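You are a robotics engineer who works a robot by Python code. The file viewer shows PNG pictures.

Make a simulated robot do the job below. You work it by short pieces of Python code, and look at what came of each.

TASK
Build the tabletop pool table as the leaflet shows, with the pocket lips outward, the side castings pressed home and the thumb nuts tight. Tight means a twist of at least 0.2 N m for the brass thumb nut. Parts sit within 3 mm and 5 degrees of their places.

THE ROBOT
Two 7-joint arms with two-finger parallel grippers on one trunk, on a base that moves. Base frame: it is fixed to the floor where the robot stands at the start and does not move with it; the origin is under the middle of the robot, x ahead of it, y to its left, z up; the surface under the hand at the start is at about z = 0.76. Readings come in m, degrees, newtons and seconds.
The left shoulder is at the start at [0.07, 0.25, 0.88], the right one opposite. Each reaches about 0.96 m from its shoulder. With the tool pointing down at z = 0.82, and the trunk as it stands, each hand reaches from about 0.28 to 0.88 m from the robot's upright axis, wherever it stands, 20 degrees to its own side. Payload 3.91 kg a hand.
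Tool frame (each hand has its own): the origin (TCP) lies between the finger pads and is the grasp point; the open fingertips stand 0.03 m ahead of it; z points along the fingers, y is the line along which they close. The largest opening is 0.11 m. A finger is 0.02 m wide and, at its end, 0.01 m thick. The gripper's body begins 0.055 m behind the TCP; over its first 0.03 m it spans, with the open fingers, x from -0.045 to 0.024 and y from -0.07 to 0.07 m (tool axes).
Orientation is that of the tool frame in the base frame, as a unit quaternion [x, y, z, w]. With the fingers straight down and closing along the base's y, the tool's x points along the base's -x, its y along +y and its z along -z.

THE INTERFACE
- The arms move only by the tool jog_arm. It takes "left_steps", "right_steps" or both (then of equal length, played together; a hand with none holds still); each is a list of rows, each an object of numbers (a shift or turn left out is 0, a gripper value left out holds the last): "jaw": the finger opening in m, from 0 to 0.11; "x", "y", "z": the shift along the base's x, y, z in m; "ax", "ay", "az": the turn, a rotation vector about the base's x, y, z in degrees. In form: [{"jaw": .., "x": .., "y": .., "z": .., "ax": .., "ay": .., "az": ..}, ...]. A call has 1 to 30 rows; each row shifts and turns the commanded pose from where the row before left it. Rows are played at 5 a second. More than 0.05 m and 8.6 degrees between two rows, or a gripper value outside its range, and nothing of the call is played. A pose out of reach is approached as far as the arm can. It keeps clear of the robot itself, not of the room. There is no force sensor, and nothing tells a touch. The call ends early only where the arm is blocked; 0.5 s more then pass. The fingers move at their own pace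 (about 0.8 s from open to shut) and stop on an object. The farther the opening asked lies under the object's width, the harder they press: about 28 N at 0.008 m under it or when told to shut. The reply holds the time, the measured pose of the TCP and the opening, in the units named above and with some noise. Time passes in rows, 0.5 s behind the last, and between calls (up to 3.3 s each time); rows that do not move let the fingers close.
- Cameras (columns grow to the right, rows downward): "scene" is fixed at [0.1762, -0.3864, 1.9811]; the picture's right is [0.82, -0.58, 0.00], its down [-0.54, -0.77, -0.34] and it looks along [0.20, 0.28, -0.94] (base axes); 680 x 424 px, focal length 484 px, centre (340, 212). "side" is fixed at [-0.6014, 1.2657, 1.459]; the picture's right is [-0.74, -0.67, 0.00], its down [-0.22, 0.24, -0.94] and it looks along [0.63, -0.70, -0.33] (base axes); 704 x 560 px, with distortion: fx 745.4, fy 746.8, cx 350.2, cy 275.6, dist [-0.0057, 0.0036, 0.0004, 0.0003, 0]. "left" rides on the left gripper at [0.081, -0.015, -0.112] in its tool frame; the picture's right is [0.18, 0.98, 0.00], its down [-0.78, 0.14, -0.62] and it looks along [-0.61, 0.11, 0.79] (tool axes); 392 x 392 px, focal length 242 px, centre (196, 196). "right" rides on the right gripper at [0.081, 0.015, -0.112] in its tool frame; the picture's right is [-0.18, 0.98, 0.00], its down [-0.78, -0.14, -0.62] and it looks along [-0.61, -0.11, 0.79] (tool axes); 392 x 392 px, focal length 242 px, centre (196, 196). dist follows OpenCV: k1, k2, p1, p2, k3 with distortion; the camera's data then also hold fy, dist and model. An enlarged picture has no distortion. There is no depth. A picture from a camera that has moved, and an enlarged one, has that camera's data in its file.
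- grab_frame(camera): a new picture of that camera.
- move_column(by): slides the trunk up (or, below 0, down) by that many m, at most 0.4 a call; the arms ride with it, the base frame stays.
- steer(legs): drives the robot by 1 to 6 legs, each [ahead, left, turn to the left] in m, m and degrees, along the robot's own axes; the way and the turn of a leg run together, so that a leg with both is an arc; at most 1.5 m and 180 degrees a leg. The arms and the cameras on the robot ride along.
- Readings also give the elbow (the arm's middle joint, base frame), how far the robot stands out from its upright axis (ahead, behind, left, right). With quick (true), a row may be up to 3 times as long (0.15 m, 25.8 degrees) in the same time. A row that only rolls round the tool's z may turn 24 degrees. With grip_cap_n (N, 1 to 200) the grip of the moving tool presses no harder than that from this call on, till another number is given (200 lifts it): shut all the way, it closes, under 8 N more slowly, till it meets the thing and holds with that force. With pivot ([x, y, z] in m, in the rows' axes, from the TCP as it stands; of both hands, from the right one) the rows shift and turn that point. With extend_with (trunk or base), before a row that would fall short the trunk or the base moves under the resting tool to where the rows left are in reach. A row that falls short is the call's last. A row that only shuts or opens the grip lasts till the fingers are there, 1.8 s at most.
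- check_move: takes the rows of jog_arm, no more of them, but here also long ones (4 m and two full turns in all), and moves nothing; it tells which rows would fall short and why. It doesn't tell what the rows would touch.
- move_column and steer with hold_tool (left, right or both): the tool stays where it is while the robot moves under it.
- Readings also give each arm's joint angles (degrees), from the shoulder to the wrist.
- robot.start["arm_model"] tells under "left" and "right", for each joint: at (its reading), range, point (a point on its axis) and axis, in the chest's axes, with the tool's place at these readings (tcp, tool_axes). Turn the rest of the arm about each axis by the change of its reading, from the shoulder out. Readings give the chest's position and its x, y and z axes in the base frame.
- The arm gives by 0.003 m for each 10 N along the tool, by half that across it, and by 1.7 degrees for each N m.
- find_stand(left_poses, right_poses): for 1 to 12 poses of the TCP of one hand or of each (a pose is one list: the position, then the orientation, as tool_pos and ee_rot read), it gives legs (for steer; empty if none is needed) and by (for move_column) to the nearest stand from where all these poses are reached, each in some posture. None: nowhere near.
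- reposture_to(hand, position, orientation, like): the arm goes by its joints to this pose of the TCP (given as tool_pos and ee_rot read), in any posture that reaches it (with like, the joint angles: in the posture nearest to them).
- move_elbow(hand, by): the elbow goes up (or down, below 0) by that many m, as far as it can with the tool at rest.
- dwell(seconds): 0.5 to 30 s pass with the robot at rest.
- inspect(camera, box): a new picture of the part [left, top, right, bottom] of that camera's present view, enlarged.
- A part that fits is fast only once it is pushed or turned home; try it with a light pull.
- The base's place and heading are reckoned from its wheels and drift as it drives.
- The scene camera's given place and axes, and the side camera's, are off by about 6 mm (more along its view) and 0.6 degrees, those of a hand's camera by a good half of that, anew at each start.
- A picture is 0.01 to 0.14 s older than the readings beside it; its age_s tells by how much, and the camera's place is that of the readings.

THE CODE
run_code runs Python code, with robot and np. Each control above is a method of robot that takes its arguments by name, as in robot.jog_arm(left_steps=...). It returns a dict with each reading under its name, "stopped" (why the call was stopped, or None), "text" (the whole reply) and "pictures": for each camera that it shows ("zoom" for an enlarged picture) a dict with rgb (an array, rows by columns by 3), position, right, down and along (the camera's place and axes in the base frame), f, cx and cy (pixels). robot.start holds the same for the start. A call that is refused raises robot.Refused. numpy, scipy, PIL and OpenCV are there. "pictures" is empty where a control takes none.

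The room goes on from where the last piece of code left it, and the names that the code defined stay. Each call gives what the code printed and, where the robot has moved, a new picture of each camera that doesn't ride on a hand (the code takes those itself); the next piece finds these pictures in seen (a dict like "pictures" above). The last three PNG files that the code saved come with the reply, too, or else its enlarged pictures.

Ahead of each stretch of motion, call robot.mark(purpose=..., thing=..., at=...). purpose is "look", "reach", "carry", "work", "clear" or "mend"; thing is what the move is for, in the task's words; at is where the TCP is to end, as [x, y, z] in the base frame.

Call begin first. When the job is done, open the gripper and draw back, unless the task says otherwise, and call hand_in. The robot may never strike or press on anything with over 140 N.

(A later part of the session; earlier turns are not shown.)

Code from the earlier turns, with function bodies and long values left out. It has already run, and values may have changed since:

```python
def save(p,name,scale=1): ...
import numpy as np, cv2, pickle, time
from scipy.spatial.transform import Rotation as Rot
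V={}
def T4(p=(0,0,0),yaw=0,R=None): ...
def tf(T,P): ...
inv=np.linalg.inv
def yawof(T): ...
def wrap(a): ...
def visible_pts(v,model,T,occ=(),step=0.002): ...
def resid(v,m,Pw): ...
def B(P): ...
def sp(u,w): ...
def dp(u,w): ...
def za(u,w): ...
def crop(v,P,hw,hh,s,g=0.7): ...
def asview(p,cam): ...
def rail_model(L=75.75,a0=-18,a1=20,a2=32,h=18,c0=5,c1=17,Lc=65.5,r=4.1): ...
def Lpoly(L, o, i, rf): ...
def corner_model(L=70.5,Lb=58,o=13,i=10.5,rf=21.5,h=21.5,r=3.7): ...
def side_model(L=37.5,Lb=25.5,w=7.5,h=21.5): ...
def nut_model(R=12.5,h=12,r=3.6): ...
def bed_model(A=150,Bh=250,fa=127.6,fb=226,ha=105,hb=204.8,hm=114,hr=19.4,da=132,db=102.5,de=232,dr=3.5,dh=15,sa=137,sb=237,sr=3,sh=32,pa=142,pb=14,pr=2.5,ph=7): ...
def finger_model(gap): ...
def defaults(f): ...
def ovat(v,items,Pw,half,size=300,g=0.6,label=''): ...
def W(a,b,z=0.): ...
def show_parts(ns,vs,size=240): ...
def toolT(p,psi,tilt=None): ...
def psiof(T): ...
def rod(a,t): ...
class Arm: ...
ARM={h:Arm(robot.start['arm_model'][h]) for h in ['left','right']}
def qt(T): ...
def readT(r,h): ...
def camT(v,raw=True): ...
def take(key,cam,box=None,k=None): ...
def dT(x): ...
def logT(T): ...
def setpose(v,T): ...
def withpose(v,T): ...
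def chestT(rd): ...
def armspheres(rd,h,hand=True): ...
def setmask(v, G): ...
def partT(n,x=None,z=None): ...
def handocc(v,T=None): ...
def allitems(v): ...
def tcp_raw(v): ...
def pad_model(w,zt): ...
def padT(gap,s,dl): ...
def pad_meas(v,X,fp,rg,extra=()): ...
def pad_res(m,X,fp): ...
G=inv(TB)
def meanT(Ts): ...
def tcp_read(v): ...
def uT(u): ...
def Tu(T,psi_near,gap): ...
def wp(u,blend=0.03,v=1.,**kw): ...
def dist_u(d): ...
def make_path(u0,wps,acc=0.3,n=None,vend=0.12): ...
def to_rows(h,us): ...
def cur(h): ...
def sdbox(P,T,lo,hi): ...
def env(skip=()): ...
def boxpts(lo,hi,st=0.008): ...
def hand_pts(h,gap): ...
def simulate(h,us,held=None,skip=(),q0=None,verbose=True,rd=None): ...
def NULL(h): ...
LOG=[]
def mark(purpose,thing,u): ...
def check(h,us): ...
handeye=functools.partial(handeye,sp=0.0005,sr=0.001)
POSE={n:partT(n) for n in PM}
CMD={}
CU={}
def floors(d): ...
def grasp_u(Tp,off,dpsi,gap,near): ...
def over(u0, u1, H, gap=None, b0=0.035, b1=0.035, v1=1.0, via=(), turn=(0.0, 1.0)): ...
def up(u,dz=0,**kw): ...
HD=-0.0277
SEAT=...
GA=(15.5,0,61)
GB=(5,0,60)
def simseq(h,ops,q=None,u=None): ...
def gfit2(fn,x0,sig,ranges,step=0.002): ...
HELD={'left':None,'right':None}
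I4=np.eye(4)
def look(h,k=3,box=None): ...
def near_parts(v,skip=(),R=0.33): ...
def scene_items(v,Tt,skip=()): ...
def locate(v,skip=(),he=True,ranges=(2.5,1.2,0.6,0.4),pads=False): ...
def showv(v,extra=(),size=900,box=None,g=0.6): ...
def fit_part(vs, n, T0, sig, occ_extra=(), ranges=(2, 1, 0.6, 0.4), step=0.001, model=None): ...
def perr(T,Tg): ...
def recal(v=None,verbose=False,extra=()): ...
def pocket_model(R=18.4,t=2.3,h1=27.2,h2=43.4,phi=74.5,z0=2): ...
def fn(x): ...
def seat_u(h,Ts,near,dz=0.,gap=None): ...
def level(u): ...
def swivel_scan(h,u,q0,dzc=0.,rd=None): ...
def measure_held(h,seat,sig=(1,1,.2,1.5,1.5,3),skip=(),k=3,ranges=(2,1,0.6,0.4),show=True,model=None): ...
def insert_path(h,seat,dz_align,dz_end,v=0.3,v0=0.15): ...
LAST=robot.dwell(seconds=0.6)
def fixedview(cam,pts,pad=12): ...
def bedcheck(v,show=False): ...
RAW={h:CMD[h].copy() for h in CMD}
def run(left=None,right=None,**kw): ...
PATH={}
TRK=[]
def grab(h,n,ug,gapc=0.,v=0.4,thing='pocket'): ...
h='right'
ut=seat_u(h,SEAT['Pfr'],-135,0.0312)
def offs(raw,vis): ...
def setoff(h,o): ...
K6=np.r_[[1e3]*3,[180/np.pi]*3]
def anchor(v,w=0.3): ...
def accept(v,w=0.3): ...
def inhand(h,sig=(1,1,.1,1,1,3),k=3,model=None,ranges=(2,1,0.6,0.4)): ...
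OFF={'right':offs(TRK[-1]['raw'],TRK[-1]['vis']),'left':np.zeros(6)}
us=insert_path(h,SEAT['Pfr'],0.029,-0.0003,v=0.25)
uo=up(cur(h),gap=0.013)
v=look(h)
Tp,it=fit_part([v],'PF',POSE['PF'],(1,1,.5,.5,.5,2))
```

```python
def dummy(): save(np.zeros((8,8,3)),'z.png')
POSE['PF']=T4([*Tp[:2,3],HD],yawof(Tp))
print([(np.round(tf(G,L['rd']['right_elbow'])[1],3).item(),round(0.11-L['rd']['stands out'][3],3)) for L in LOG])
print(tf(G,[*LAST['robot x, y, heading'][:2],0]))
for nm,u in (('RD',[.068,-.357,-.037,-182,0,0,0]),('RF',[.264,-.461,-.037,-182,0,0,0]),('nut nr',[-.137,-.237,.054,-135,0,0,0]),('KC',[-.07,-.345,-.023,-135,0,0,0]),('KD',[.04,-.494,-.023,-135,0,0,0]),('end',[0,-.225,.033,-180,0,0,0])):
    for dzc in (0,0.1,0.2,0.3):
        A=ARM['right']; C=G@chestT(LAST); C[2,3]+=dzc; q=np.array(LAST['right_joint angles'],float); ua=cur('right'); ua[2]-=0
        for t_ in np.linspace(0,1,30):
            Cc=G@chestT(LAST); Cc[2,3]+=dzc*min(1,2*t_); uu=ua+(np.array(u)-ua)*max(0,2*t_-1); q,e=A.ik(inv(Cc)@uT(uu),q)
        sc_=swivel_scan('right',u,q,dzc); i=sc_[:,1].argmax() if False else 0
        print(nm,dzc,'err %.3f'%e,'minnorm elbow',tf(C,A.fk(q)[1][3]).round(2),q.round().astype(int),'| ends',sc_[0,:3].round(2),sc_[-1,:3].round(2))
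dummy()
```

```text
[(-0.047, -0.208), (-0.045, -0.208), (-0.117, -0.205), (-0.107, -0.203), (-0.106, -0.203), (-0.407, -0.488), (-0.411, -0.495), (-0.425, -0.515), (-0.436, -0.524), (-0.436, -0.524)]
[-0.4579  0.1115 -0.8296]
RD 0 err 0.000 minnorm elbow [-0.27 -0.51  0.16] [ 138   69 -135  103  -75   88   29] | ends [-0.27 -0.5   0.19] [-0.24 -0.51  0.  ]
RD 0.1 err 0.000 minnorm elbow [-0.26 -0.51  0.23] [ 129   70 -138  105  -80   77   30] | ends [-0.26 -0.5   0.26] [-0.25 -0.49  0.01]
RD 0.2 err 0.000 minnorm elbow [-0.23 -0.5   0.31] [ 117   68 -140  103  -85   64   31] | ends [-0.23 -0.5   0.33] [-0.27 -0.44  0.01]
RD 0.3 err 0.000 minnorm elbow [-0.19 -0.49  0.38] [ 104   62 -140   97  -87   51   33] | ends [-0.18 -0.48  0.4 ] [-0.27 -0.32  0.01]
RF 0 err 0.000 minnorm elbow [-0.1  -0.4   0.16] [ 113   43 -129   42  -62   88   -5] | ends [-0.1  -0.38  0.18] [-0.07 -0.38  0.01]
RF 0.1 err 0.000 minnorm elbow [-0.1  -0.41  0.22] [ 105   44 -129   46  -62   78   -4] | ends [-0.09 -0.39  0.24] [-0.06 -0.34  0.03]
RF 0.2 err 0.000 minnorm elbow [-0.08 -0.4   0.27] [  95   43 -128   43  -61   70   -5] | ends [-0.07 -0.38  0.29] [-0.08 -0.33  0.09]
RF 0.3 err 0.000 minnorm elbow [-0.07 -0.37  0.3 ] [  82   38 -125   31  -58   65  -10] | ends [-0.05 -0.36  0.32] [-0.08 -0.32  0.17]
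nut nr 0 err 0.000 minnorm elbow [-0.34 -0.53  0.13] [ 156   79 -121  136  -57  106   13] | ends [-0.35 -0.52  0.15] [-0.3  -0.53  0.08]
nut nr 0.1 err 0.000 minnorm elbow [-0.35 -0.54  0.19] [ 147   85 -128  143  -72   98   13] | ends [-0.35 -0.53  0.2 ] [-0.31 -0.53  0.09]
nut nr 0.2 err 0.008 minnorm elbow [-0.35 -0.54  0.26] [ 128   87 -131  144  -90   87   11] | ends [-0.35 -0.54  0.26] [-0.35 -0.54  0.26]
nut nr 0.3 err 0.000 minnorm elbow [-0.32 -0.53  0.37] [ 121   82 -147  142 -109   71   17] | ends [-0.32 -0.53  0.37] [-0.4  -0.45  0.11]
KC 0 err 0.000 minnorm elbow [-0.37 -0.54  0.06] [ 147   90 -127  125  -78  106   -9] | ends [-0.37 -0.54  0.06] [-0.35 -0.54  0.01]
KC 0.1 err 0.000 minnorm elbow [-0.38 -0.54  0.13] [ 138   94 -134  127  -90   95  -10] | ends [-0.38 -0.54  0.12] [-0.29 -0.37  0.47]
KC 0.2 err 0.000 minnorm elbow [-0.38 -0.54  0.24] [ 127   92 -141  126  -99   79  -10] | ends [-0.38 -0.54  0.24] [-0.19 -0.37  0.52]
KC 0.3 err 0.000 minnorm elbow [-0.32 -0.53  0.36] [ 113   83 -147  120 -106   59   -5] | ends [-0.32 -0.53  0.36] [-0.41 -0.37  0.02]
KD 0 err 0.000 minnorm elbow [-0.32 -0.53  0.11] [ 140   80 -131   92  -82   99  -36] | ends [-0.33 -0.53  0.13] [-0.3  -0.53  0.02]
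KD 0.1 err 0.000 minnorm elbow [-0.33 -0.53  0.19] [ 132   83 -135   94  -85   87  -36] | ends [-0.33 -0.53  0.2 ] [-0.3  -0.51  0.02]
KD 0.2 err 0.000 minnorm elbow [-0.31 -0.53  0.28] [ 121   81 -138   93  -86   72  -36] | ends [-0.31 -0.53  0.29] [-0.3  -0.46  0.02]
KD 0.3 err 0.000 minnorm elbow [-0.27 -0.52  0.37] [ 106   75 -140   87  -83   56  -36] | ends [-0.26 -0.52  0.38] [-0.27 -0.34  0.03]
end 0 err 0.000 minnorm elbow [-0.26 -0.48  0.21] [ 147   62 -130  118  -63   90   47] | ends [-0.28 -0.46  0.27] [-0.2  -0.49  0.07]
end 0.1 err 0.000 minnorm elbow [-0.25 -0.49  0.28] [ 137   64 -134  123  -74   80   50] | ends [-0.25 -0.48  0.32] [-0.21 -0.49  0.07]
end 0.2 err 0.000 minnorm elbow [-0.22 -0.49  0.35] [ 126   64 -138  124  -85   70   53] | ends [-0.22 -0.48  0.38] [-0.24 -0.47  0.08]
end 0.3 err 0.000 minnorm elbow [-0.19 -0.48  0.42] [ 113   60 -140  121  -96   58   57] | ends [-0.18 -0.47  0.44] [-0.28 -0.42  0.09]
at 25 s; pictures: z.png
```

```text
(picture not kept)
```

```python
SEAT.update({'Rfl':T4([.132,.10225,0],180),'Rfr':T4([.132,-.10225,0],180),'Rnl':T4([-.132,.10225,0],0),'Rnr':T4([-.132,-.10225,0],0),'Rl':T4([0,.232,0],-90),'Rr':T4([0,-.232,0],90),
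 'Sf':T4([.142,0,0],0),'Sn':T4([-.142,0,0],0),'Kfl':T4([.137,.237,0],0),'Knl':T4([-.137,.237,0],90),'Knr':T4([-.137,-.237,0],180),'Kfr':T4([.137,-.237,0],-90)})
for k,(s,t) in dict(fl=(1,1),fr=(1,-1),nl=(-1,1),nr=(-1,-1)).items(): SEAT['N'+k]=T4([s*.137,t*.237,.0215],0)
def fake(a,b,hd=0,dz=0):
    C0=G@chestT(LAST); Rb=T4(tf(G,[*LAST['robot x, y, heading'][:2],0]),0); Rb[2,3]=0
    C=inv(G)@T4([a,b,dz],hd)@inv(Rb)@C0; return dict(LAST,**{'chest position':C[:3,3],'chest axes':C[:3,:3].T})
def quick(h,poses,rd,q=None,u=None):
    A=ARM[h]; C=G@chestT(rd); Ci=inv(C); q=np.array(LAST[h+'_joint angles'],float) if q is None else q; u=cur(h) if u is None else u
    for nm,ut in poses:
        ut=np.array(ut,float); H=max(0.09,ut[2]); E=0; mg=np.full(7,999.); eb=9; ez=9; ch=9
        for uu in make_path(u,over(u,ut,H)):
            q,e=A.ik(Ci@uT(uu),q); E=max(E,e); mg=np.minimum(mg,np.minimum(q-A.rg[:,0],A.rg[:,1]-q)); el=tf(C,A.fk(q)[1][3]); eb=min(eb,el[1]); ez=min(ez,el[2])
            cam=tf(Ci@uT(uu),[[.094,0,-.127]]); ch=min(ch,sdbox(cam,I4,[-.1,-.18,-.2],[.127,.18,.11])[0]-.03)
        print('  %-7s err %.3f q %s tight %s elb_b %.2f elb_z %.2f chest %.2f'%(nm,E,q.round().astype(int),{i+1:int(m) for i,m in enumerate(mg) if m<10},eb,ez,ch)); u=ut
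    return q,u
def pp(n,seat,off,dpsi,near,rot):
    ug=grasp_u(POSE[n],off,dpsi,0.05,near); return [(n,ug),(seat,grasp_u(SEAT[seat],off,dpsi,0.05,ug[3]+rot))]
RP=pp('PC','Pnr',GB,0,-70,-64)+pp('RF','Rfr',(7,12,33),90,-180,91)+pp('RD','Rnr',(7,-12,33),-90,-180,92)+pp('RE','Rr',(7,30,33),90,-180,0)+pp('KC','Knr',(1,-35,46),90,-90,0)+pp('KD','Kfr',(-35,1,46),0,-90,0)+[('NC',[.159,-.299,-.038,-90,0,0,0]),('Nnr',[-.137,-.237,.054,-30,0,0,0]),('turn',[-.137,-.237,.054,-270,0,0,0]),('ND',[.365,-.381,-.038,-30,0,-16,0]),('Nfr',[.13,-.237,.054,-30,0,-16,0])]
LP=pp('PD','Pfl',GA,-90,-90,41)+pp('PE','Pfm',GB,0,-39,39)+pp('PA','Pnm',GB,0,-92,-88)+pp('RB','Rnl',(7,0,33),-90,-78,-12)+pp('RC','Rfl',(7,0,33),-90,0,88)+pp('RA','Rl',(7,0,33),90,0,0)+pp('SA','Sf',(0,0,46),-90,-12,-78)+pp('SB','Sn',(0,0,46),-90,-98,8)+pp('KA','Knl',(-35,1,46),0,-67,157)+pp('KB','Kfl',(-35,1,46),0,-99,99)+[('NA',[-.006,.53,-.038,0,0,0,0]),('Nnl',[-.137,.237,.054,60,0,0,0]),('turn',[-.137,.237,.054,-200,0,0,0]),('NB',[.35,.344,-.038,0,0,0,0]),('Nfl',[.137,.237,.054,100,0,0,0])]
for st in [(-0.45,0.18,0,0)]:
    rd=fake(*st); print(st); quick('right',RP,rd); print(); quick('left',LP,rd)
dummy()
```

```text
(-0.45, 0.18, 0, 0)
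  PC      err 0.000 q [ 110   -7 -109   48  -61   88  -58] tight {} elb_b -0.40 elb_z 0.18 chest 0.48
  Pnr     err 0.000 q [ 153   84 -123  133  -64  108    6] tight {6: 4} elb_b -0.47 elb_z 0.10 chest 0.28
  RF      err 0.012 q [ 100   32 -124    2  -61   98  -29] tight {4: 0, 6: 3} elb_b -0.47 elb_z 0.10 chest 0.28
  Rfr     err 0.214 q [ 105    5 -147    2  -34  115  -94] tight {3: 0, 4: 0, 6: 0} elb_b -0.27 elb_z 0.10 chest 0.41
  RD      err 0.214 q [ 101   34 -147    2  -39  115  -30] tight {3: 0, 4: 0, 6: 0} elb_b -0.28 elb_z 0.10 chest 0.41
  Rnr     err 0.456 q [ 106   10 -147    2  -35  115  -99] tight {3: 0, 4: 0, 6: 0} elb_b -0.28 elb_z 0.11 chest 0.16
  RE      err 0.456 q [ 99  20 -97   2 -86 104 -17] tight {3: 0, 4: 0, 6: 0} elb_b -0.19 elb_z 0.11 chest 0.16
  Rr      err 0.334 q [ 107   24 -147    2  -39  115  -23] tight {3: 0, 4: 0, 6: 0} elb_b -0.22 elb_z 0.11 chest 0.41
  KC      err 0.354 q [ 102   41 -147    2  -40  115 -134] tight {3: 0, 4: 0, 6: 0} elb_b -0.33 elb_z 0.10 chest 0.27
  Knr     err 0.439 q [ 110   28 -147    2  -42  115 -118] tight {3: 0, 4: 0, 6: 0} elb_b -0.33 elb_z 0.11 chest 0.18
  KD      err 0.438 q [ 103   41  -87    2 -100  113 -130] tight {3: 0, 4: 0, 6: 0} elb_b -0.32 elb_z 0.12 chest 0.18
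  Kfr     err 0.186 q [ 107   14 -147    2  -37  115 -104] tight {3: 0, 4: 0, 6: 0} elb_b -0.32 elb_z 0.13 chest 0.44
  NC      err 0.184 q [  99   24  -77    2 -106  113 -112] tight {3: 0, 4: 0, 6: 0} elb_b -0.22 elb_z 0.11 chest 0.44
  Nnr     err 0.422 q [ 112   30 -147    2  -42  115 -172] tight {3: 0, 4: 0, 6: 0, 7: 0} elb_b -0.26 elb_z 0.12 chest 0.19
  turn    err 1.000 q [ 112   33 -147    2  -45  115   56] tight {1: 0, 3: 0, 4: 0, 6: 0, 7: 0} elb_b -0.44 elb_z 0.16 chest 0.18
  ND      err 0.418 q [  91   33  -55   23 -119   88 -164] tight {3: 0, 4: 0, 6: 0, 7: 0} elb_b -0.28 elb_z 0.07 chest 0.35
  Nfr     err 0.216 q [ 109   20  -17    2 -164  115 -172] tight {4: 0, 5: 0, 6: 0, 7: 0} elb_b -0.27 elb_z 0.07 chest 0.35

  PD      err 0.000 q [ 109    7 -115   44  120  -89  -54] tight {1: 3, 6: 5} elb_b 0.44 elb_z 0.18 chest 0.31
  Pfl     err 0.000 q [ 129   17 -117   92  128  -78   16] tight {} elb_b 0.45 elb_z 0.18 chest 0.34
  PE      err 0.000 q [ 112   23 -124   46  121  -88  -23] tight {} elb_b 0.53 elb_z 0.18 chest 0.34
  Pfm     err 0.000 q [ 127  -14 -118   63  140  -79   62] tight {2: 9} elb_b 0.32 elb_z 0.19 chest 0.31
  PA      err 0.000 q [ 134   76 -115  131  110  -97  -37] tight {2: 9} elb_b 0.32 elb_z 0.13 chest 0.25
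  Pnm     err 0.000 q [124  -7 -91  99 123 -80 -77] tight {} elb_b 0.36 elb_z 0.13 chest 0.26
  RB      err 0.000 q [ 128   45 -123  110  113  -77  -23] tight {} elb_b 0.36 elb_z 0.23 chest 0.26
  Rnl     err 0.000 q [ 140    6 -103  115  135  -67    4] tight {} elb_b 0.45 elb_z 0.23 chest 0.16
  RC      err 0.000 q [ 128   20 -139   80  134  -69   37] tight {3: 7} elb_b 0.45 elb_z 0.27 chest 0.16
  Rfl     err 0.000 q [ 142  -11 -141   78  163  -67  134] tight {3: 5, 5: 0} elb_b 0.34 elb_z 0.28 chest 0.40
  RA      err 0.000 q [ 147   30 -135  131  126  -58   70] tight {3: 5, 5: 0} elb_b 0.34 elb_z 0.34 chest 0.14
  Rl      err 0.000 q [ 145   17 -125  112  138  -65   66] tight {} elb_b 0.53 elb_z 0.34 chest 0.14
  SA      err 0.000 q [ 141   53 -140  107  116  -77   26] tight {3: 6} elb_b 0.53 elb_z 0.24 chest 0.19
  Sf      err 0.000 q [ 120  -13 -109   56  129  -87  -27] tight {3: 7} elb_b 0.32 elb_z 0.24 chest 0.33
  SB      err 0.014 q [ 144   84 -118  144  115 -101  -37] tight {4: 0, 6: 7} elb_b 0.32 elb_z 0.09 chest 0.25
  Sn      err 0.010 q [ 145   -9 -103  101  144  -66    1] tight {4: 0, 6: 7} elb_b 0.35 elb_z 0.10 chest 0.15
  KA      err 0.000 q [ 145   54 -135  127  116  -76  -10] tight {} elb_b 0.35 elb_z 0.24 chest 0.15
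  Knl     err 0.000 q [ 169    9 -128  127  162  -54  152] tight {1: 0, 5: 0} elb_b 0.47 elb_z 0.25 chest 0.13
  KB      err 0.000 q [ 113   36 -113   72  110  -87  -68] tight {1: 0, 5: 1} elb_b 0.48 elb_z 0.18 chest 0.15
  Kfl     err 0.000 q [ 133   19 -120   95  130  -77   60] tight {} elb_b 0.54 elb_z 0.18 chest 0.30
  NA      err 0.000 q [ 144   67 -136  124  109  -84   48] tight {} elb_b 0.54 elb_z 0.18 chest 0.24
  Nnl     err 0.000 q [ 161   20 -122  130  149  -61  133] tight {1: 7} elb_b 0.55 elb_z 0.18 chest 0.11
  turn    err 0.000 q [ 105   24  -67  130  120 -102  -88] tight {1: 8} elb_b 0.55 elb_z 0.16 chest 0.07
  NB      err 0.000 q [ 101   12 -101   39  103  -93   27] tight {} elb_b 0.45 elb_z 0.13 chest 0.24
  Nfl     err 0.000 q [ 120   22 -104   88  118  -89  163] tight {7: 9} elb_b 0.45 elb_z 0.13 chest 0.44
at 25 s; pictures: z.png
```

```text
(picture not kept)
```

```python
def inward(u,h,rd,H,dmax=0.748):
    # point at TCP height H above u, drawn toward the shoulder as far as reach needs
    S_=tf(G@chestT(rd),ARM[h].p[1]); uu=up(u,z=H); w=tf(uT(uu),[0,0,-.19])-S_; r=np.linalg.norm(w[:2]); rm=np.sqrt(dmax**2-w[2]**2)
    if r>rm: uu[:2]-=w[:2]/r*(r-rm)
    return uu
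def over2(h,u0,u1,H,rd=None,v1=1.,gap=None,r0=0.03,r1=0.03):
    rd=rd or LAST; a=inward(u0,h,rd,H); b=inward(u1,h,rd,H); w=[]; g=u1[6] if gap is None else gap
    if u0[2]<H-.002:
        if np.abs(a[:2]-u0[:2]).max()>1e-4 and u0[2]+r0<H-.01: w.append(wp(u0,0.02,dz=r0))
        w.append(wp(a,0.035))
    if u1[2]<H-.002:
        w.append(wp(b,0.035,gap=g))
        if np.abs(b[:2]-u1[:2]).max()>1e-4 and u1[2]+r1<H-.01: w.append(wp(u1,0.02,dz=r1))
    w.append(wp(u1,0,v1)); return w
def quick(h,poses,rd,q=None,u=None):
    A=ARM[h]; C=G@chestT(rd); Ci=inv(C); q=np.array(LAST[h+'_joint angles'],float) if q is None else q; u=cur(h) if u is None else u
    for nm,ut in poses:
        ut=np.array(ut,float); H=max(0.085,ut[2]); E=0; mg=np.full(7,999.); eb=9; ez=9; ch=9
        for uu in make_path(u,over2(h,u,ut,H,rd)):
            q,e=A.ik(Ci@uT(uu),q); E=max(E,e); mg=np.minimum(mg,np.minimum(q-A.rg[:,0],A.rg[:,1]-q)); el=tf(C,A.fk(q)[1][3]); eb=min(eb,el[1]); ez=min(ez,el[2])
            cam=tf(Ci@uT(uu),[[.094,0,-.127]]); ch=min(ch,sdbox(cam,I4,[-.1,-.18,-.2],[.127,.18,.11])[0]-.03)
        print('  %-5s err %.3f q %s tight %s elb_b %.2f z %.2f chest %.2f'%(nm,E,q.round().astype(int),{i+1:int(m) for i,m in enumerate(mg) if m<10},eb,ez,ch)); u=ut
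    return q,u
RP=pp('PC','Pnr',GB,0,-70,-64)+pp('RF','Rfr',(7,20,33),90,-180,91)+pp('RD','Rnr',(7,-12,33),-90,-180,92)+pp('RE','Rr',(7,30,33),90,-180,0)+pp('KC','Knr',(1,-35,46),90,-90,0)+pp('KD','Kfr',(-35,1,46),0,-90,0)+[('NC',[.159,-.299,-.038,-90,0,0,0]),('Nnr',[-.137,-.237,.054,-30,0,0,0]),('turn',[-.137,-.237,.054,-270,0,0,0]),('ND',[.365,-.381,-.038,-30,0,-16,0]),('Nfr',[.13,-.237,.054,-30,0,-16,0])]
for st in [(-0.442,0.168,4,0)]:
    rd=fake(*st); print(st); quick('right',RP,rd); print(); quick('left',LP,rd)
dummy()
```

```text
(-0.442, 0.168, 4, 0)
  PC    err 0.000 q [ 112   -2 -110   55  -61   87  -53] tight {} elb_b -0.42 z 0.19 chest 0.46
  Pnr   err 0.000 q [ 168   90 -132  136  -62  114   11] tight {1: 0, 4: 7, 6: 0} elb_b -0.47 z 0.06 chest 0.26
  RF    err 0.005 q [ 120   53 -139   46  -61   86  -10] tight {1: 0, 3: 6, 4: 8, 6: 0} elb_b -0.47 z 0.07 chest 0.26
  Rfr   err 0.000 q [ 138   52 -127  103  -63   87  -45] tight {3: 8} elb_b -0.38 z 0.17 chest 0.39
  RD    err 0.000 q [ 158   85 -147  104  -82   99   24] tight {1: 7, 3: 0, 6: 8} elb_b -0.47 z 0.09 chest 0.39
  Rnr   err 0.000 q [ 163   73 -130  142  -54   95  -22] tight {1: 2, 3: 0, 4: 1, 6: 3} elb_b -0.47 z 0.09 chest 0.14
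  RE    err 0.000 q [ 126   46 -142   64  -57   80    9] tight {1: 4, 3: 4, 4: 2} elb_b -0.45 z 0.18 chest 0.14
  Rr    err 0.000 q [ 169   80 -144  125  -68  104   45] tight {1: 0, 3: 0, 6: 9} elb_b -0.47 z 0.13 chest 0.39
  KC    err 0.075 q [ 170   98 -144  128  -80  115  -53] tight {1: 0, 3: 2, 6: 0} elb_b -0.48 z 0.00 chest 0.25
  Knr   err 0.074 q [ 170   90 -129  139  -57  115  -29] tight {1: 0, 3: 3, 4: 5, 6: 0} elb_b -0.48 z 0.01 chest 0.16
  KD    err 0.036 q [ 158   84 -147   88  -85  101  -85] tight {1: 0, 3: 0, 4: 5, 6: 0} elb_b -0.47 z 0.08 chest 0.16
  Kfr   err 0.000 q [ 145   56 -138   97  -62   88  -57] tight {1: 9, 3: 0, 6: 7} elb_b -0.47 z 0.10 chest 0.42
  NC    err 0.000 q [ 139   63 -142   91  -70   83  -68] tight {3: 4} elb_b -0.42 z 0.19 chest 0.42
  Nnr   err 0.040 q [ 170   89 -130  136  -59  115  -93] tight {1: 0, 3: 4, 4: 8, 6: 0} elb_b -0.47 z 0.07 chest 0.17
  turn  err 0.043 q [ 170   89 -130  136  -59  115  147] tight {1: 0, 4: 8, 6: 0} elb_b -0.47 z 0.07 chest 0.17
  ND    err 0.041 q [ 109   45 -121   40  -67   74 -155] tight {1: 0, 4: 9, 6: 0} elb_b -0.47 z 0.08 chest 0.34
  Nfr   err 0.000 q [ 144   70 -127  106  -79   87 -114] tight {} elb_b -0.44 z 0.14 chest 0.34

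  PD    err 0.000 q [ 108    3 -114   40  120  -90  -57] tight {1: 5, 6: 6} elb_b 0.44 z 0.17 chest 0.31
  Pfl   err 0.000 q [ 129   14 -116   91  128  -78   15] tight {} elb_b 0.44 z 0.18 chest 0.34
  PE    err 0.000 q [ 111   18 -122   42  122  -89  -25] tight {} elb_b 0.52 z 0.18 chest 0.34
  Pfm   err 0.000 q [ 127  -16 -117   62  140  -80   61] tight {2: 6} elb_b 0.31 z 0.18 chest 0.29
  PA    err 0.000 q [ 132   72 -114  129  110  -95  -40] tight {2: 6} elb_b 0.31 z 0.14 chest 0.26
  Pnm   err 0.000 q [124  -9 -89 100 123 -80 -78] tight {} elb_b 0.36 z 0.14 chest 0.24
  RB    err 0.000 q [ 126   41 -122  108  114  -77  -25] tight {} elb_b 0.36 z 0.23 chest 0.24
  Rnl   err 0.000 q [ 139    4 -101  115  135  -67    2] tight {} elb_b 0.45 z 0.23 chest 0.16
  RC    err 0.000 q [ 126   17 -138   78  134  -69   36] tight {3: 9} elb_b 0.45 z 0.27 chest 0.16
  Rfl   err 0.000 q [ 143  -13 -139   77  164  -67  133] tight {2: 9, 3: 7, 5: 0} elb_b 0.34 z 0.27 chest 0.39
  RA    err 0.000 q [ 146   29 -132  130  126  -58   68] tight {2: 9, 3: 8, 5: 0} elb_b 0.34 z 0.34 chest 0.14
  Rl    err 0.000 q [ 144   16 -123  112  138  -65   65] tight {} elb_b 0.53 z 0.34 chest 0.14
  SA    err 0.000 q [ 138   49 -137  105  117  -76   24] tight {3: 9} elb_b 0.53 z 0.24 chest 0.19
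  Sf    err 0.000 q [ 120  -16 -107   55  128  -88  -28] tight {2: 7} elb_b 0.32 z 0.24 chest 0.33
  SB    err 0.005 q [ 138   82 -114  144  114  -99  -39] tight {2: 7, 4: 0, 6: 9} elb_b 0.32 z 0.10 chest 0.25
  Sn    err 0.001 q [143 -10 -99 101 142 -68   2] tight {4: 0, 6: 9} elb_b 0.35 z 0.11 chest 0.13
  KA    err 0.000 q [ 139   53 -128  125  115  -78  -11] tight {} elb_b 0.35 z 0.24 chest 0.13
  Knl   err 0.000 q [ 169    7 -126  127  163  -53  149] tight {1: 0, 5: 0} elb_b 0.46 z 0.24 chest 0.12
  KB    err 0.000 q [ 112   32 -112   69  111  -87  -70] tight {1: 0, 5: 0} elb_b 0.47 z 0.18 chest 0.14
  Kfl   err 0.000 q [ 133   16 -119   94  131  -76   58] tight {} elb_b 0.54 z 0.18 chest 0.29
  NA    err 0.000 q [ 141   62 -135  122  110  -82   45] tight {} elb_b 0.54 z 0.20 chest 0.24
  Nnl   err 0.000 q [ 161   19 -120  130  150  -60  130] tight {1: 8} elb_b 0.54 z 0.20 chest 0.10
  turn  err 0.000 q [ 105   22  -67  130  119 -102  -91] tight {1: 8} elb_b 0.55 z 0.16 chest 0.07
  NB    err 0.000 q [ 101    6 -101   34  105  -93   23] tight {} elb_b 0.47 z 0.12 chest 0.23
  Nfl   err 0.000 q [ 121   18 -105   87  120  -88  160] tight {} elb_b 0.47 z 0.13 chest 0.43
at 25 s; pictures: z.png
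```

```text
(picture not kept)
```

```python
for st in [(-0.447,0.172,0,0.08),(-0.44,0.172,-3,0.12)]:
    rd=fake(*st); print(st); quick('right',RP,rd); print(); quick('left',LP,rd)
dummy()
```

```text
ght {3: 8} elb_b -0.47 z 0.19 chest 0.41
  Rnr   err 0.008 q [ 130   73 -112  144  -69   91  -21] tight {3: 8, 4: 0} elb_b -0.47 z 0.19 chest 0.16
  RE    err 0.005 q [ 104   46 -115   60  -74   82   12] tight {4: 0} elb_b -0.46 z 0.20 chest 0.16
  Rr    err 0.000 q [ 129   80 -116  126  -78   96   45] tight {} elb_b -0.47 z 0.18 chest 0.41
  KC    err 0.000 q [ 129  103 -118  131  -89  104  -64] tight {6: 0} elb_b -0.48 z 0.08 chest 0.26
  Knr   err 0.000 q [ 134   91 -110  143  -71  105  -36] tight {4: 1, 6: 0} elb_b -0.48 z 0.08 chest 0.17
  KD    err 0.000 q [ 120   80 -120   86  -85   90  -85] tight {4: 2, 6: 4} elb_b -0.48 z 0.14 chest 0.17
  Kfr   err 0.000 q [ 119   58 -114   98  -75   89  -53] tight {} elb_b -0.47 z 0.17 chest 0.43
  NC    err 0.000 q [ 112   63 -118   89  -80   82  -67] tight {} elb_b -0.43 z 0.20 chest 0.43
  Nnr   err 0.000 q [ 134   96 -108  139  -72  110 -103] tight {4: 4, 6: 3} elb_b -0.48 z 0.11 chest 0.18
  turn  err 0.000 q [ 131   96 -105  139  -72  110  137] tight {4: 4, 6: 2} elb_b -0.48 z 0.11 chest 0.17
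  ND    err 0.000 q [  95   39 -102   32  -78   72 -158] tight {4: 5, 6: 3} elb_b -0.48 z 0.12 chest 0.34
  Nfr   err 0.000 q [ 116   69 -106  107  -88   83 -112] tight {} elb_b -0.44 z 0.16 chest 0.35

  PD    err 0.000 q [ 105   10 -118   50  118  -82  -52] tight {1: 5} elb_b 0.47 z 0.23 chest 0.25
  Pfl   err 0.000 q [ 125   17 -122   97  123  -69   19] tight {} elb_b 0.47 z 0.23 chest 0.33
  PE    err 0.000 q [ 108   25 -126   51  121  -80  -21] tight {} elb_b 0.52 z 0.24 chest 0.33
  Pfm   err 0.000 q [ 122  -13 -122   70  136  -71   65] tight {} elb_b 0.32 z 0.24 chest 0.31
  PA    err 0.000 q [ 134   78 -129  135   99  -88  -39] tight {4: 9} elb_b 0.32 z 0.19 chest 0.25
  Pnm   err 0.000 q [121  -8 -98 105 118 -71 -74] tight {4: 9} elb_b 0.34 z 0.19 chest 0.26
  RB    err 0.000 q [ 125   43 -132  112  108  -66  -22] tight {} elb_b 0.35 z 0.30 chest 0.26
  Rnl   err 0.000 q [ 136    2 -110  121  128  -57    9] tight {} elb_b 0.42 z 0.30 chest 0.16
  RC    err 0.000 q [ 123   19 -144   83  132  -60   38] tight {3: 3} elb_b 0.42 z 0.33 chest 0.16
  Rfl   err 0.000 q [ 139  -13 -145   84  164  -56  134] tight {2: 9, 3: 1, 5: 0} elb_b 0.32 z 0.33 chest 0.40
  RA    err 0.000 q [ 143   23 -145  134  117  -42   75] tight {3: 1, 4: 9, 5: 0} elb_b 0.32 z 0.42 chest 0.14
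  Rl    err 0.000 q [ 142   14 -133  118  134  -53   69] tight {3: 2, 4: 9} elb_b 0.50 z 0.42 chest 0.14
  SA    err 0.000 q [ 137   52 -147  109  111  -67   27] tight {3: 0} elb_b 0.51 z 0.31 chest 0.19
  Sf    err 0.000 q [ 116  -11 -112   64  125  -79  -24] tight {3: 0} elb_b 0.33 z 0.29 chest 0.32
  SB    err 0.033 q [ 155   88 -147  144  100  -94  -42] tight {3: 0, 4: 0} elb_b 0.33 z 0.15 chest 0.24
  Sn    err 0.032 q [ 145  -14 -110  107  145  -53    1] tight {1: 0, 2: 9, 3: 0, 4: 0} elb_b 0.31 z 0.15 chest 0.14
  KA    err 0.000 q [ 142   51 -147  130  108  -63   -9] tight {2: 9, 3: 0} elb_b 0.31 z 0.33 chest 0.14
  Knl   err 0.000 q [ 166    0 -133  134  164  -38  149] tight {1: 0, 3: 0, 5: 0} elb_b 0.41 z 0.33 chest 0.11
  KB    err 0.000 q [ 112   36 -123   75  113  -76  -68] tight {1: 2, 5: 0} elb_b 0.41 z 0.25 chest 0.15
  Kfl   err 0.000 q [ 133   17 -130  101  131  -64   59] tight {} elb_b 0.52 z 0.25 chest 0.29
  NA    err 0.000 q [ 142   66 -147  126  101  -73   49] tight {3: 0} elb_b 0.52 z 0.26 chest 0.23
  Nnl   err 0.000 q [ 155   16 -126  137  139  -48  140] tight {3: 0, 4: 7} elb_b 0.52 z 0.26 chest 0.10
  turn  err 0.000 q [106  28 -82 137 111 -90 -90] tight {4: 7} elb_b 0.52 z 0.23 chest 0.05
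  NB    err 0.000 q [  98   14 -108   44  107  -84   28] tight {4: 7} elb_b 0.49 z 0.18 chest 0.24
  Nfl   err 0.000 q [ 121   21 -115   94  119  -77  163] tight {7: 9} elb_b 0.49 z 0.19 chest 0.44
(-0.44, 0.172, -3, 0.12)
  PC    err 0.000 q [ 101  -11 -111   50  -66   80  -56] tight {} elb_b -0.41 z 0.24 chest 0.47
  Pnr   err 0.000 q [ 142   85 -133  140  -81   92    5] tight {4: 4} elb_b -0.48 z 0.20 chest 0.27
  RF    err 0.000 q [ 101   43 -129   39  -60   78  -12] tight {4: 4} elb_b -0.48 z 0.21 chest 0.27
  Rfr   err 0.000 q [ 120   46 -123  103  -72   76  -44] tight {} elb_b -0.39 z 0.22 chest 0.41
  RD    err 0.000 q [ 129   72 -141  102  -82   75   23] tight {3: 6} elb_b -0.46 z 0.24 chest 0.41
  Rnr   err 0.012 q [109  70 -99 144 -78  90 -19] tight {3: 6, 4: 0} elb_b -0.47 z 0.22 chest 0.16
  RE    err 0.010 q [ 88  44 -89  59 -91  89  13] tight {4: 0} elb_b -0.46 z 0.16 chest 0.16
  Rr    err 0.000 q [ 95  78 -86 127 -84  96  46] tight {} elb_b -0.47 z 0.16 chest 0.41
  KC    err 0.000 q [ 91  98 -92 131 -91  89 -64] tight {6: 9} elb_b -0.48 z 0.17 chest 0.26
  Knr   err 0.000 q [ 97  89 -83 144 -78  98 -37] tight {4: 0, 6: 9} elb_b -0.48 z 0.17 chest 0.17
  KD    err 0.000 q [ 88  78 -88  86 -90  90 -85] tight {4: 0} elb_b -0.48 z 0.17 chest 0.17
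  Kfr   err 0.000 q [ 93  56 -85  98 -87  97 -51] tight {} elb_b -0.47 z 0.17 chest 0.43
  NC    err 0.000 q [ 86  61 -88  88 -92  89 -66] tight {} elb_b -0.43 z 0.16 chest 0.44
  Nnr   err 0.000 q [  97   93  -81  141  -78  100 -105] tight {4: 3} elb_b -0.48 z 0.16 chest 0.17
  turn  err 0.000 q [ 95  93 -80 141 -78 100 135] tight {4: 3} elb_b -0.48 z 0.17 chest 0.16
  ND    err 0.000 q [  86   34  -81   29  -95   74 -159] tight {4: 3} elb_b -0.48 z 0.15 chest 0.34
  Nfr   err 0.000 q [  92   66  -82  107  -97   86 -112] tight {} elb_b -0.45 z 0.15 chest 0.35

  PD    err 0.000 q [ 104   16 -120   58  116  -76  -48] tight {1: 2} elb_b 0.49 z 0.26 chest 0.21
  Pfl   err 0.000 q [ 123   20 -125  102  119  -65   23] tight {} elb_b 0.49 z 0.26 chest 0.32
  PE    err 0.000 q [ 108   31 -129   59  119  -75  -18] tight {} elb_b 0.53 z 0.27 chest 0.32
  Pfm   err 0.000 q [ 121  -10 -124   76  134  -65   69] tight {} elb_b 0.31 z 0.27 chest 0.31
  PA    err 0.000 q [ 139   86 -139  138   92  -87  -38] tight {3: 7, 4: 6} elb_b 0.32 z 0.20 chest 0.23
  Pnm   err 0.000 q [ 120   -8 -103  109  115  -66  -70] tight {3: 8, 4: 3} elb_b 0.33 z 0.20 chest 0.24
  RB    err 0.000 q [ 126   45 -140  116  105  -60  -19] tight {3: 6} elb_b 0.33 z 0.33 chest 0.26
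  Rnl   err 0.000 q [ 135    1 -115  125  123  -50   14] tight {3: 7} elb_b 0.39 z 0.34 chest 0.15
  RC    err 0.000 q [ 122   23 -147   88  129  -55   41] tight {3: 0} elb_b 0.39 z 0.36 chest 0.15
  Rfl   err 0.000 q [ 137  -11 -147   89  161  -50  137] tight {3: 0, 5: 0} elb_b 0.32 z 0.36 chest 0.39
  RA    err 0.000 q [ 137   26 -147  138  103  -41   87] tight {3: 0, 4: 6, 5: 2} elb_b 0.32 z 0.43 chest 0.12
  Rl    err 0.000 q [ 138   17 -134  122  125  -50   77] tight {3: 0, 4: 6} elb_b 0.51 z 0.43 chest 0.12
  SA    err 0.000 q [ 134   60 -147  113  103  -67   31] tight {3: 0} elb_b 0.51 z 0.31 chest 0.18
  Sf    err 0.000 q [ 113   -6 -113   71  121  -76  -19] tight {3: 0} elb_b 0.34 z 0.31 chest 0.31
  SB    err 0.049 q [ 149  100 -147  144   91  -99  -45] tight {1: 3, 3: 0, 4: 0, 6: 6} elb_b 0.34 z 0.11 chest 0.23
  Sn    err 0.049 q [ 131  -11 -106  110  125  -58   17] tight {1: 0, 3: 0, 4: 0, 6: 6} elb_b 0.31 z 0.11 chest 0.13
  KA    err 0.000 q [ 133   61 -142  133   96  -68   -3] tight {3: 5, 4: 9} elb_b 0.31 z 0.30 chest 0.14
  Knl   err 0.000 q [ 159    1 -133  138  149  -32  165] tight {1: 8, 3: 5, 4: 4, 7: 7} elb_b 0.40 z 0.30 chest 0.10
  KB    err 0.000 q [ 110   42 -125   80  109  -73  -65] tight {1: 8, 4: 5, 7: 7} elb_b 0.41 z 0.27 chest 0.14
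  Kfl   err 0.000 q [ 130   21 -131  106  123  -61   66] tight {} elb_b 0.53 z 0.27 chest 0.28
  NA    err 0.000 q [ 138   75 -147  129   92  -75   51] tight {3: 0} elb_b 0.53 z 0.25 chest 0.22
  Nnl   err 0.000 q [ 146   19 -124  142  124  -47  155] tight {3: 0, 4: 2} elb_b 0.52 z 0.25 chest 0.09
  turn  err 0.000 q [104  30 -87 142 106 -86 -85] tight {4: 2} elb_b 0.53 z 0.26 chest 0.04
  NB    err 0.000 q [  96   21 -109   52  105  -81   32] tight {4: 2} elb_b 0.52 z 0.21 chest 0.23
  Nfl   err 0.000 q [ 118   26 -116   99  113  -74  167] tight {7: 4} elb_b 0.52 z 0.21 chest 0.43
at 25 s; pictures: z.png
```

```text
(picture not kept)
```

```python
RP1=pp('PC','Pnr',GB,0,-70,-64)+pp('RF','Rfr',(7,22,33),90,-180,91)+pp('RD','Rnr',(7,-20,33),-90,-180,92)+pp('RE','Rr',(7,30,33),90,-180,0)
rd=fake(-0.45,0.175,0,0.0); qR,uR=quick('right',RP1,rd); print()
rd2=fake(-0.505,0.19,0,0.0); quick('right',RP[8:15],rd2,qR,uR); print()
qL,uL=quick('left',LP[:12],rd); print(); quick('left',LP[12:23],rd2,qL,uL)
dummy()
```

```text
PC    err 0.000 q [ 110   -8 -109   47  -61   88  -58] tight {} elb_b -0.40 z 0.18 chest 0.48
  Pnr   err 0.000 q [ 153   84 -122  133  -64  108    6] tight {6: 5} elb_b -0.47 z 0.10 chest 0.28
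  RF    err 0.000 q [ 111   45 -127   36  -64   90  -13] tight {6: 3} elb_b -0.47 z 0.11 chest 0.28
  Rfr   err 0.000 q [ 128   49 -117   98  -66   90  -46] tight {} elb_b -0.38 z 0.15 chest 0.41
  RD    err 0.000 q [ 141   78 -134  101  -79   95   22] tight {6: 9} elb_b -0.46 z 0.12 chest 0.41
  Rnr   err 0.000 q [ 149   71 -118  139  -57   96  -25] tight {4: 5, 6: 6} elb_b -0.46 z 0.12 chest 0.16
  RE    err 0.000 q [ 117   41 -130   57  -61   84    8] tight {4: 5} elb_b -0.45 z 0.18 chest 0.16
  Rr    err 0.000 q [ 156   74 -135  121  -67   99   42] tight {} elb_b -0.46 z 0.16 chest 0.41

  KC    err 0.000 q [ 158   93 -138  119  -82  109  -65] tight {1: 7, 3: 9, 6: 0} elb_b -0.46 z 0.04 chest 0.32
  Knr   err 0.000 q [ 161   79 -133  128  -64  105  -43] tight {1: 6, 3: 9, 6: 0} elb_b -0.46 z 0.05 chest 0.23
  KD    err 0.000 q [ 134   66 -138   70  -72   90  -93] tight {1: 7, 3: 9, 6: 6} elb_b -0.45 z 0.14 chest 0.23
  Kfr   err 0.000 q [ 132   45 -130   80  -61   88  -66] tight {3: 9} elb_b -0.42 z 0.17 chest 0.49
  NC    err 0.000 q [ 124   50 -133   72  -65   83  -78] tight {} elb_b -0.36 z 0.19 chest 0.49
  Nnr   err 0.000 q [ 158   84 -127  125  -67  111 -107] tight {6: 3} elb_b -0.46 z 0.10 chest 0.22
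  turn  err 0.000 q [ 169   83 -139  125  -66  110  132] tight {1: 0, 3: 7, 6: 1} elb_b -0.46 z 0.11 chest 0.22

  PD    err 0.000 q [ 109    8 -115   44  119  -89  -54] tight {1: 3, 6: 5} elb_b 0.45 z 0.18 chest 0.31
  Pfl   err 0.000 q [ 129   17 -118   92  128  -78   16] tight {} elb_b 0.45 z 0.18 chest 0.34
  PE    err 0.000 q [ 112   23 -124   46  121  -88  -23] tight {} elb_b 0.53 z 0.18 chest 0.34
  Pfm   err 0.000 q [ 127  -13 -118   64  140  -79   62] tight {} elb_b 0.32 z 0.19 chest 0.31
  PA    err 0.000 q [ 135   76 -116  131  110  -97  -38] tight {} elb_b 0.32 z 0.13 chest 0.25
  Pnm   err 0.000 q [125  -6 -91 100 123 -80 -77] tight {} elb_b 0.36 z 0.13 chest 0.26
  RB    err 0.000 q [ 128   45 -124  110  113  -77  -23] tight {} elb_b 0.36 z 0.23 chest 0.26
  Rnl   err 0.000 q [ 140    6 -103  116  135  -67    4] tight {} elb_b 0.45 z 0.23 chest 0.16
  RC    err 0.000 q [ 128   20 -140   80  134  -69   37] tight {3: 7} elb_b 0.45 z 0.27 chest 0.16
  Rfl   err 0.000 q [ 143  -11 -142   79  164  -66  134] tight {3: 4, 5: 0} elb_b 0.34 z 0.28 chest 0.40
  RA    err 0.000 q [ 148   31 -135  131  126  -58   70] tight {3: 5, 5: 0} elb_b 0.34 z 0.34 chest 0.14
  Rl    err 0.000 q [ 146   18 -126  113  138  -65   66] tight {} elb_b 0.53 z 0.34 chest 0.14

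  SA    err 0.000 q [ 135   46 -139   97  119  -76   22] tight {3: 8} elb_b 0.53 z 0.25 chest 0.25
  Sf    err 0.000 q [ 115  -21 -111   35  128  -93  -38] tight {2: 2, 3: 8} elb_b 0.28 z 0.20 chest 0.37
  SB    err 0.000 q [ 140   77 -120  139  111  -95  -37] tight {2: 2, 4: 4} elb_b 0.28 z 0.13 chest 0.29
  Sn    err 0.000 q [ 138   -9 -104   93  139  -71   -2] tight {4: 5} elb_b 0.35 z 0.13 chest 0.20
  KA    err 0.000 q [ 137   50 -130  117  115  -77  -13] tight {} elb_b 0.36 z 0.24 chest 0.20
  Knl   err 0.000 q [ 166    4 -133  120  164  -54  145] tight {1: 1, 5: 0} elb_b 0.45 z 0.25 chest 0.18
  KB    err 0.000 q [ 111   27 -116   55  114  -88  -75] tight {1: 3, 5: 0} elb_b 0.46 z 0.17 chest 0.21
  Kfl   err 0.000 q [ 131   14 -123   84  133  -78   53] tight {} elb_b 0.52 z 0.18 chest 0.35
  NA    err 0.000 q [ 142   57 -139  115  112  -78   44] tight {3: 7} elb_b 0.52 z 0.22 chest 0.29
  Nnl   err 0.000 q [ 158   16 -127  122  149  -61  126] tight {3: 8} elb_b 0.54 z 0.23 chest 0.16
  turn  err 0.000 q [109  26 -75 122 117 -99 -99] tight {} elb_b 0.54 z 0.18 chest 0.12
at 25 s; pictures: z.png
```

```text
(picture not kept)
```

```python
def baseT(rd): x,y,hd=rd['robot x, y, heading']; return T4([x,y,0],hd)
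def drive(a,b,hd,thing,purpose='reach',h='right'):
    global LAST,STAND
    B0=baseT(LAST); Bm=G@B0; d=Bm[:2,:2].T@(np.array([a,b])-Bm[:2,3]); dh=wrap(hd-yawof(Bm))
    if abs(dh)<0.5: dh=0.
    at=CMD[h][:3,3]+B0[:3,:3]@np.r_[d,0]; robot.mark(purpose=purpose,thing=thing,at=[float(x) for x in at])
    LAST=robot.steer(legs=[[float(d[0]),float(d[1]),float(dh)]]); B1=baseT(LAST); Dm=B1@inv(B0)
    for k in CMD: RAW[k]=Dm@RAW[k]; setoff(k,OFF[k])
    STAND+=1; print(LAST['stopped'],'stand',tf(G,B1[:3,3]).round(4),yawof(G@B1),'t',LAST['time_s'])
STAND=1
OFF['right']=np.mean([offs(t_['raw'],t_['vis']) for t_ in TRK],0); setoff('right',OFF['right']); setoff('left',OFF['left']); print(OFF['right']*K6)
u0=cur('right'); us=make_path(u0,[wp(u0,0,0.8,z=0.085)]); mark('clear','pocket',us[-1]); run(right=us)
drive(-0.45,0.175,0,'pocket (stand with room for the right elbow)')
for h in('left','right'):
    v=look(h); locate(v,he=False,ranges=(6,3,1.5,.7,.4)); print(offs(RAW[h],v['Tt'])*K6, perr(v['Tt'],G@tcp_read(v)))
dummy()
```

```text
[-1.5281 -0.0846  1.7067  0.1755  0.301  -0.06  ]
t=26.2 right read-cmd mm [ 0.1  1.4 -0.2] deg [ 0.03 -0.16  0.11] gap 12.8 q [135.4, 48.9, -120.6, 93.8, -61.2, 94.2, -7.4] elbow [-0.183 -0.43   0.242] chest z 0.881
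None stand [-0.4475  0.1751 -0.8296] 0.0005354396738361787 t 27.8
l21 vision-cmd mm [-2.82  0.1   0.25] deg [0.11 0.19 0.01] sd [0.93 0.84 1.19 0.15 0.12 0.08] {'bed': (415, 403, 0.07)}
[-2.8176  0.1003  0.2515  0.1945  0.0099  0.1051] mm [ 0.17 -0.42  0.43] deg [ 0.   -0.1   0.06]
r22 vision-cmd mm [-1.76  2.14  0.26] deg [ 0.05  0.12 -0.42] sd [0.11 0.09 0.1  0.04 0.06 0.02] {'bed': (394, 388, 0.17), 'RD': (95, 95, 0.13), 'RE': (85, 80, 0.15), 'NC': (85, 79, 0.23), 'PF': (43, 37, 0.18)}
[-3.2839  2.0564  1.9636  0.2946 -0.1166 -0.0083] mm [-1.18 -1.12  0.07] deg [ 0.24 -0.17  0.02]
at 28 s; pictures: scene, side, z.png
```

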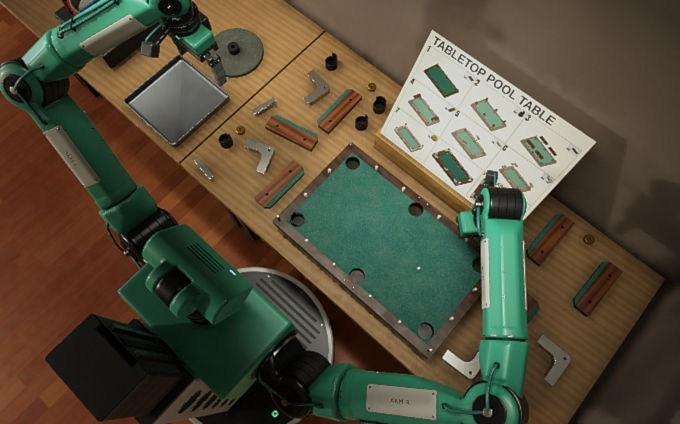

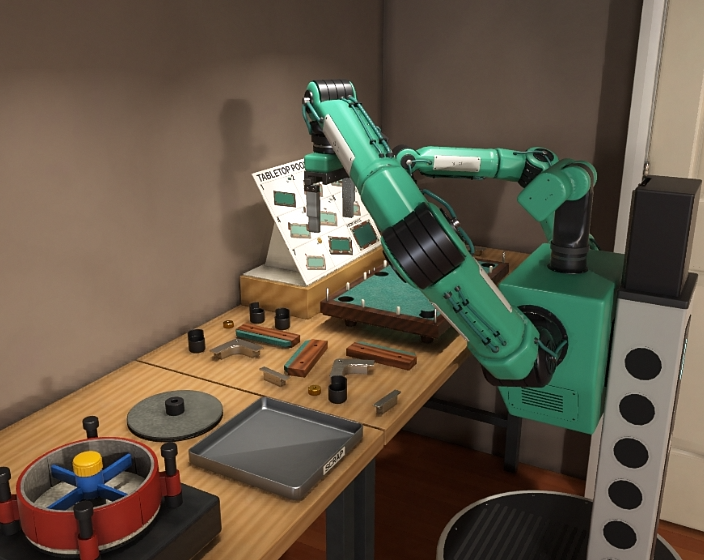

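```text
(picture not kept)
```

```python
for h,k in(('left','l21'),('right','r22')): anchor(V[k],1.0)
h='right'; ug=grasp_u(POSE['PC'],GB,0,.048,-70); uh=up(ug,0.026)
u0=cur(h); p=make_path(u0,[wp(uh,0.06,x=0.17,y=0.27,z=0.08,psi=-78),wp(uh,0.02,z=0.05),wp(uh,0,0.35)],vend=0.08)
Q_,EL=simulate(h,p,skip=['PC','PF']); check(h,p)
simulate(h,np.array([uh,ug]),skip=['PC'],q0=Q_[-1]); dummy()
```

```text
offset now [-2.82  0.1   0.25  0.19  0.01  0.11] used [-2.82  0.1   0.25  0.19  0.01  0.11]
 offset now [-3.28  2.06  1.96  0.29 -0.12 -0.01] used [-3.28  2.06  1.96  0.29 -0.12 -0.01]
right 17 rows; ikerr 0.0000 q_end [ 111.   -9. -107.   45.  -61.   91.  -59.] margin [ 35.  13.  27.  41. 103.  21. 112.] elbow [-0.011  0.005  0.187]
   close: ['body-leaflet 18@16.5']
check: every row is in reach
right 2 rows; ikerr 0.0000 q_end [ 109.   -8. -108.   47.  -62.   89.  -58.] margin [ 59.  14.  39.  43. 102.  24. 113.] elbow [-0.006  0.     0.177]
   close: ['body-leaflet 13@1.5', 'fore-leaflet 40@1.5']
at 28 s; pictures: scene, side, z.png
```

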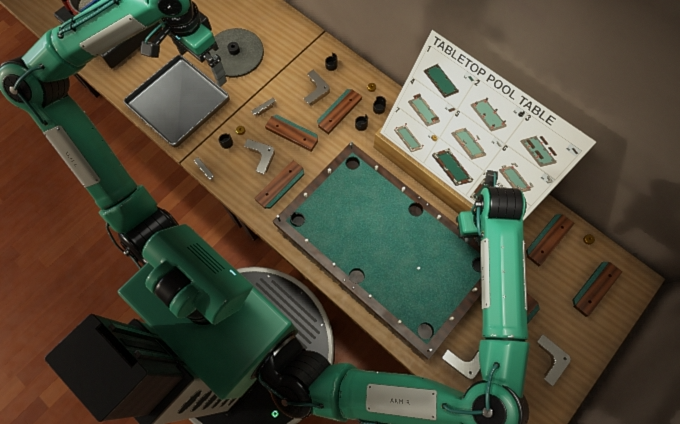

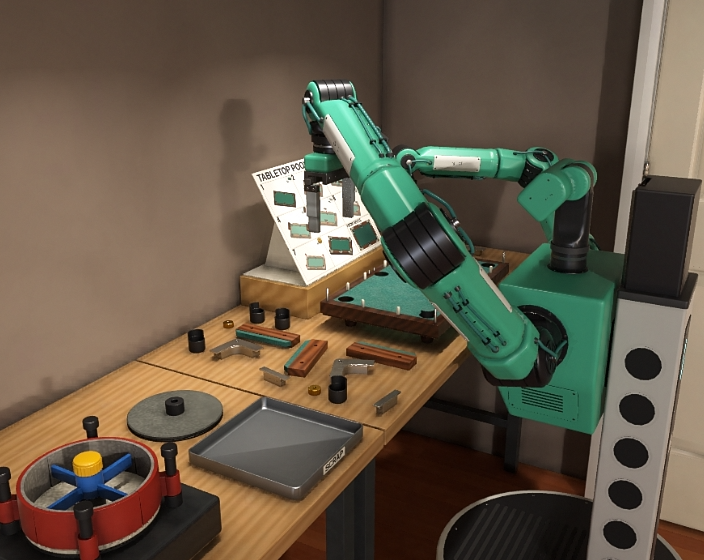

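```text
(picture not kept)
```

```python
mark('reach','pocket',ug); run(right=p)
v=look(h); locate(v,he=False); anchor(v,0.7)
POSE['PC'],it=fit_part([v],'PC',POSE['PC'],[.5,.5,.01,.01,.01,1.5])
save(showv(v,size=750),'a.png')
```

```text
t=32.0 right read-cmd mm [ 0.9 -0.7 -0.9] deg [-0.07 -0.3  -0.35] gap 47.4 q [111.0, -8.0, -105.4, 46.4, -63.0, 91.6, -57.8] elbow [-0.009 -0.002  0.187] chest z 0.880
r23 vision-cmd mm [ 0.99  0.22 -0.99] deg [ 0.02 -0.25 -0.28] sd [0.06 0.05 0.04 0.03 0.06 0.02] {'bed': (129, 121, 0.07), 'RC': (118, 114, 0.04), 'NB': (77, 77, 0.17), 'PC': (209, 200, 0.08), 'PD': (192, 187, 0.06)}
 offset now [-2.3   2.27  0.97 -0.02 -0.06  0.01] used [-2.59  2.21  1.27  0.07 -0.08  0.01]
 fit PC shift [-0.    0.01  0.    0.    0.    0.  ] sd [0.03 0.03 0.01 0.01 0.01 0.32] [(422, 403, 0.08)]
at 32 s; pictures: scene, side, a.png
```

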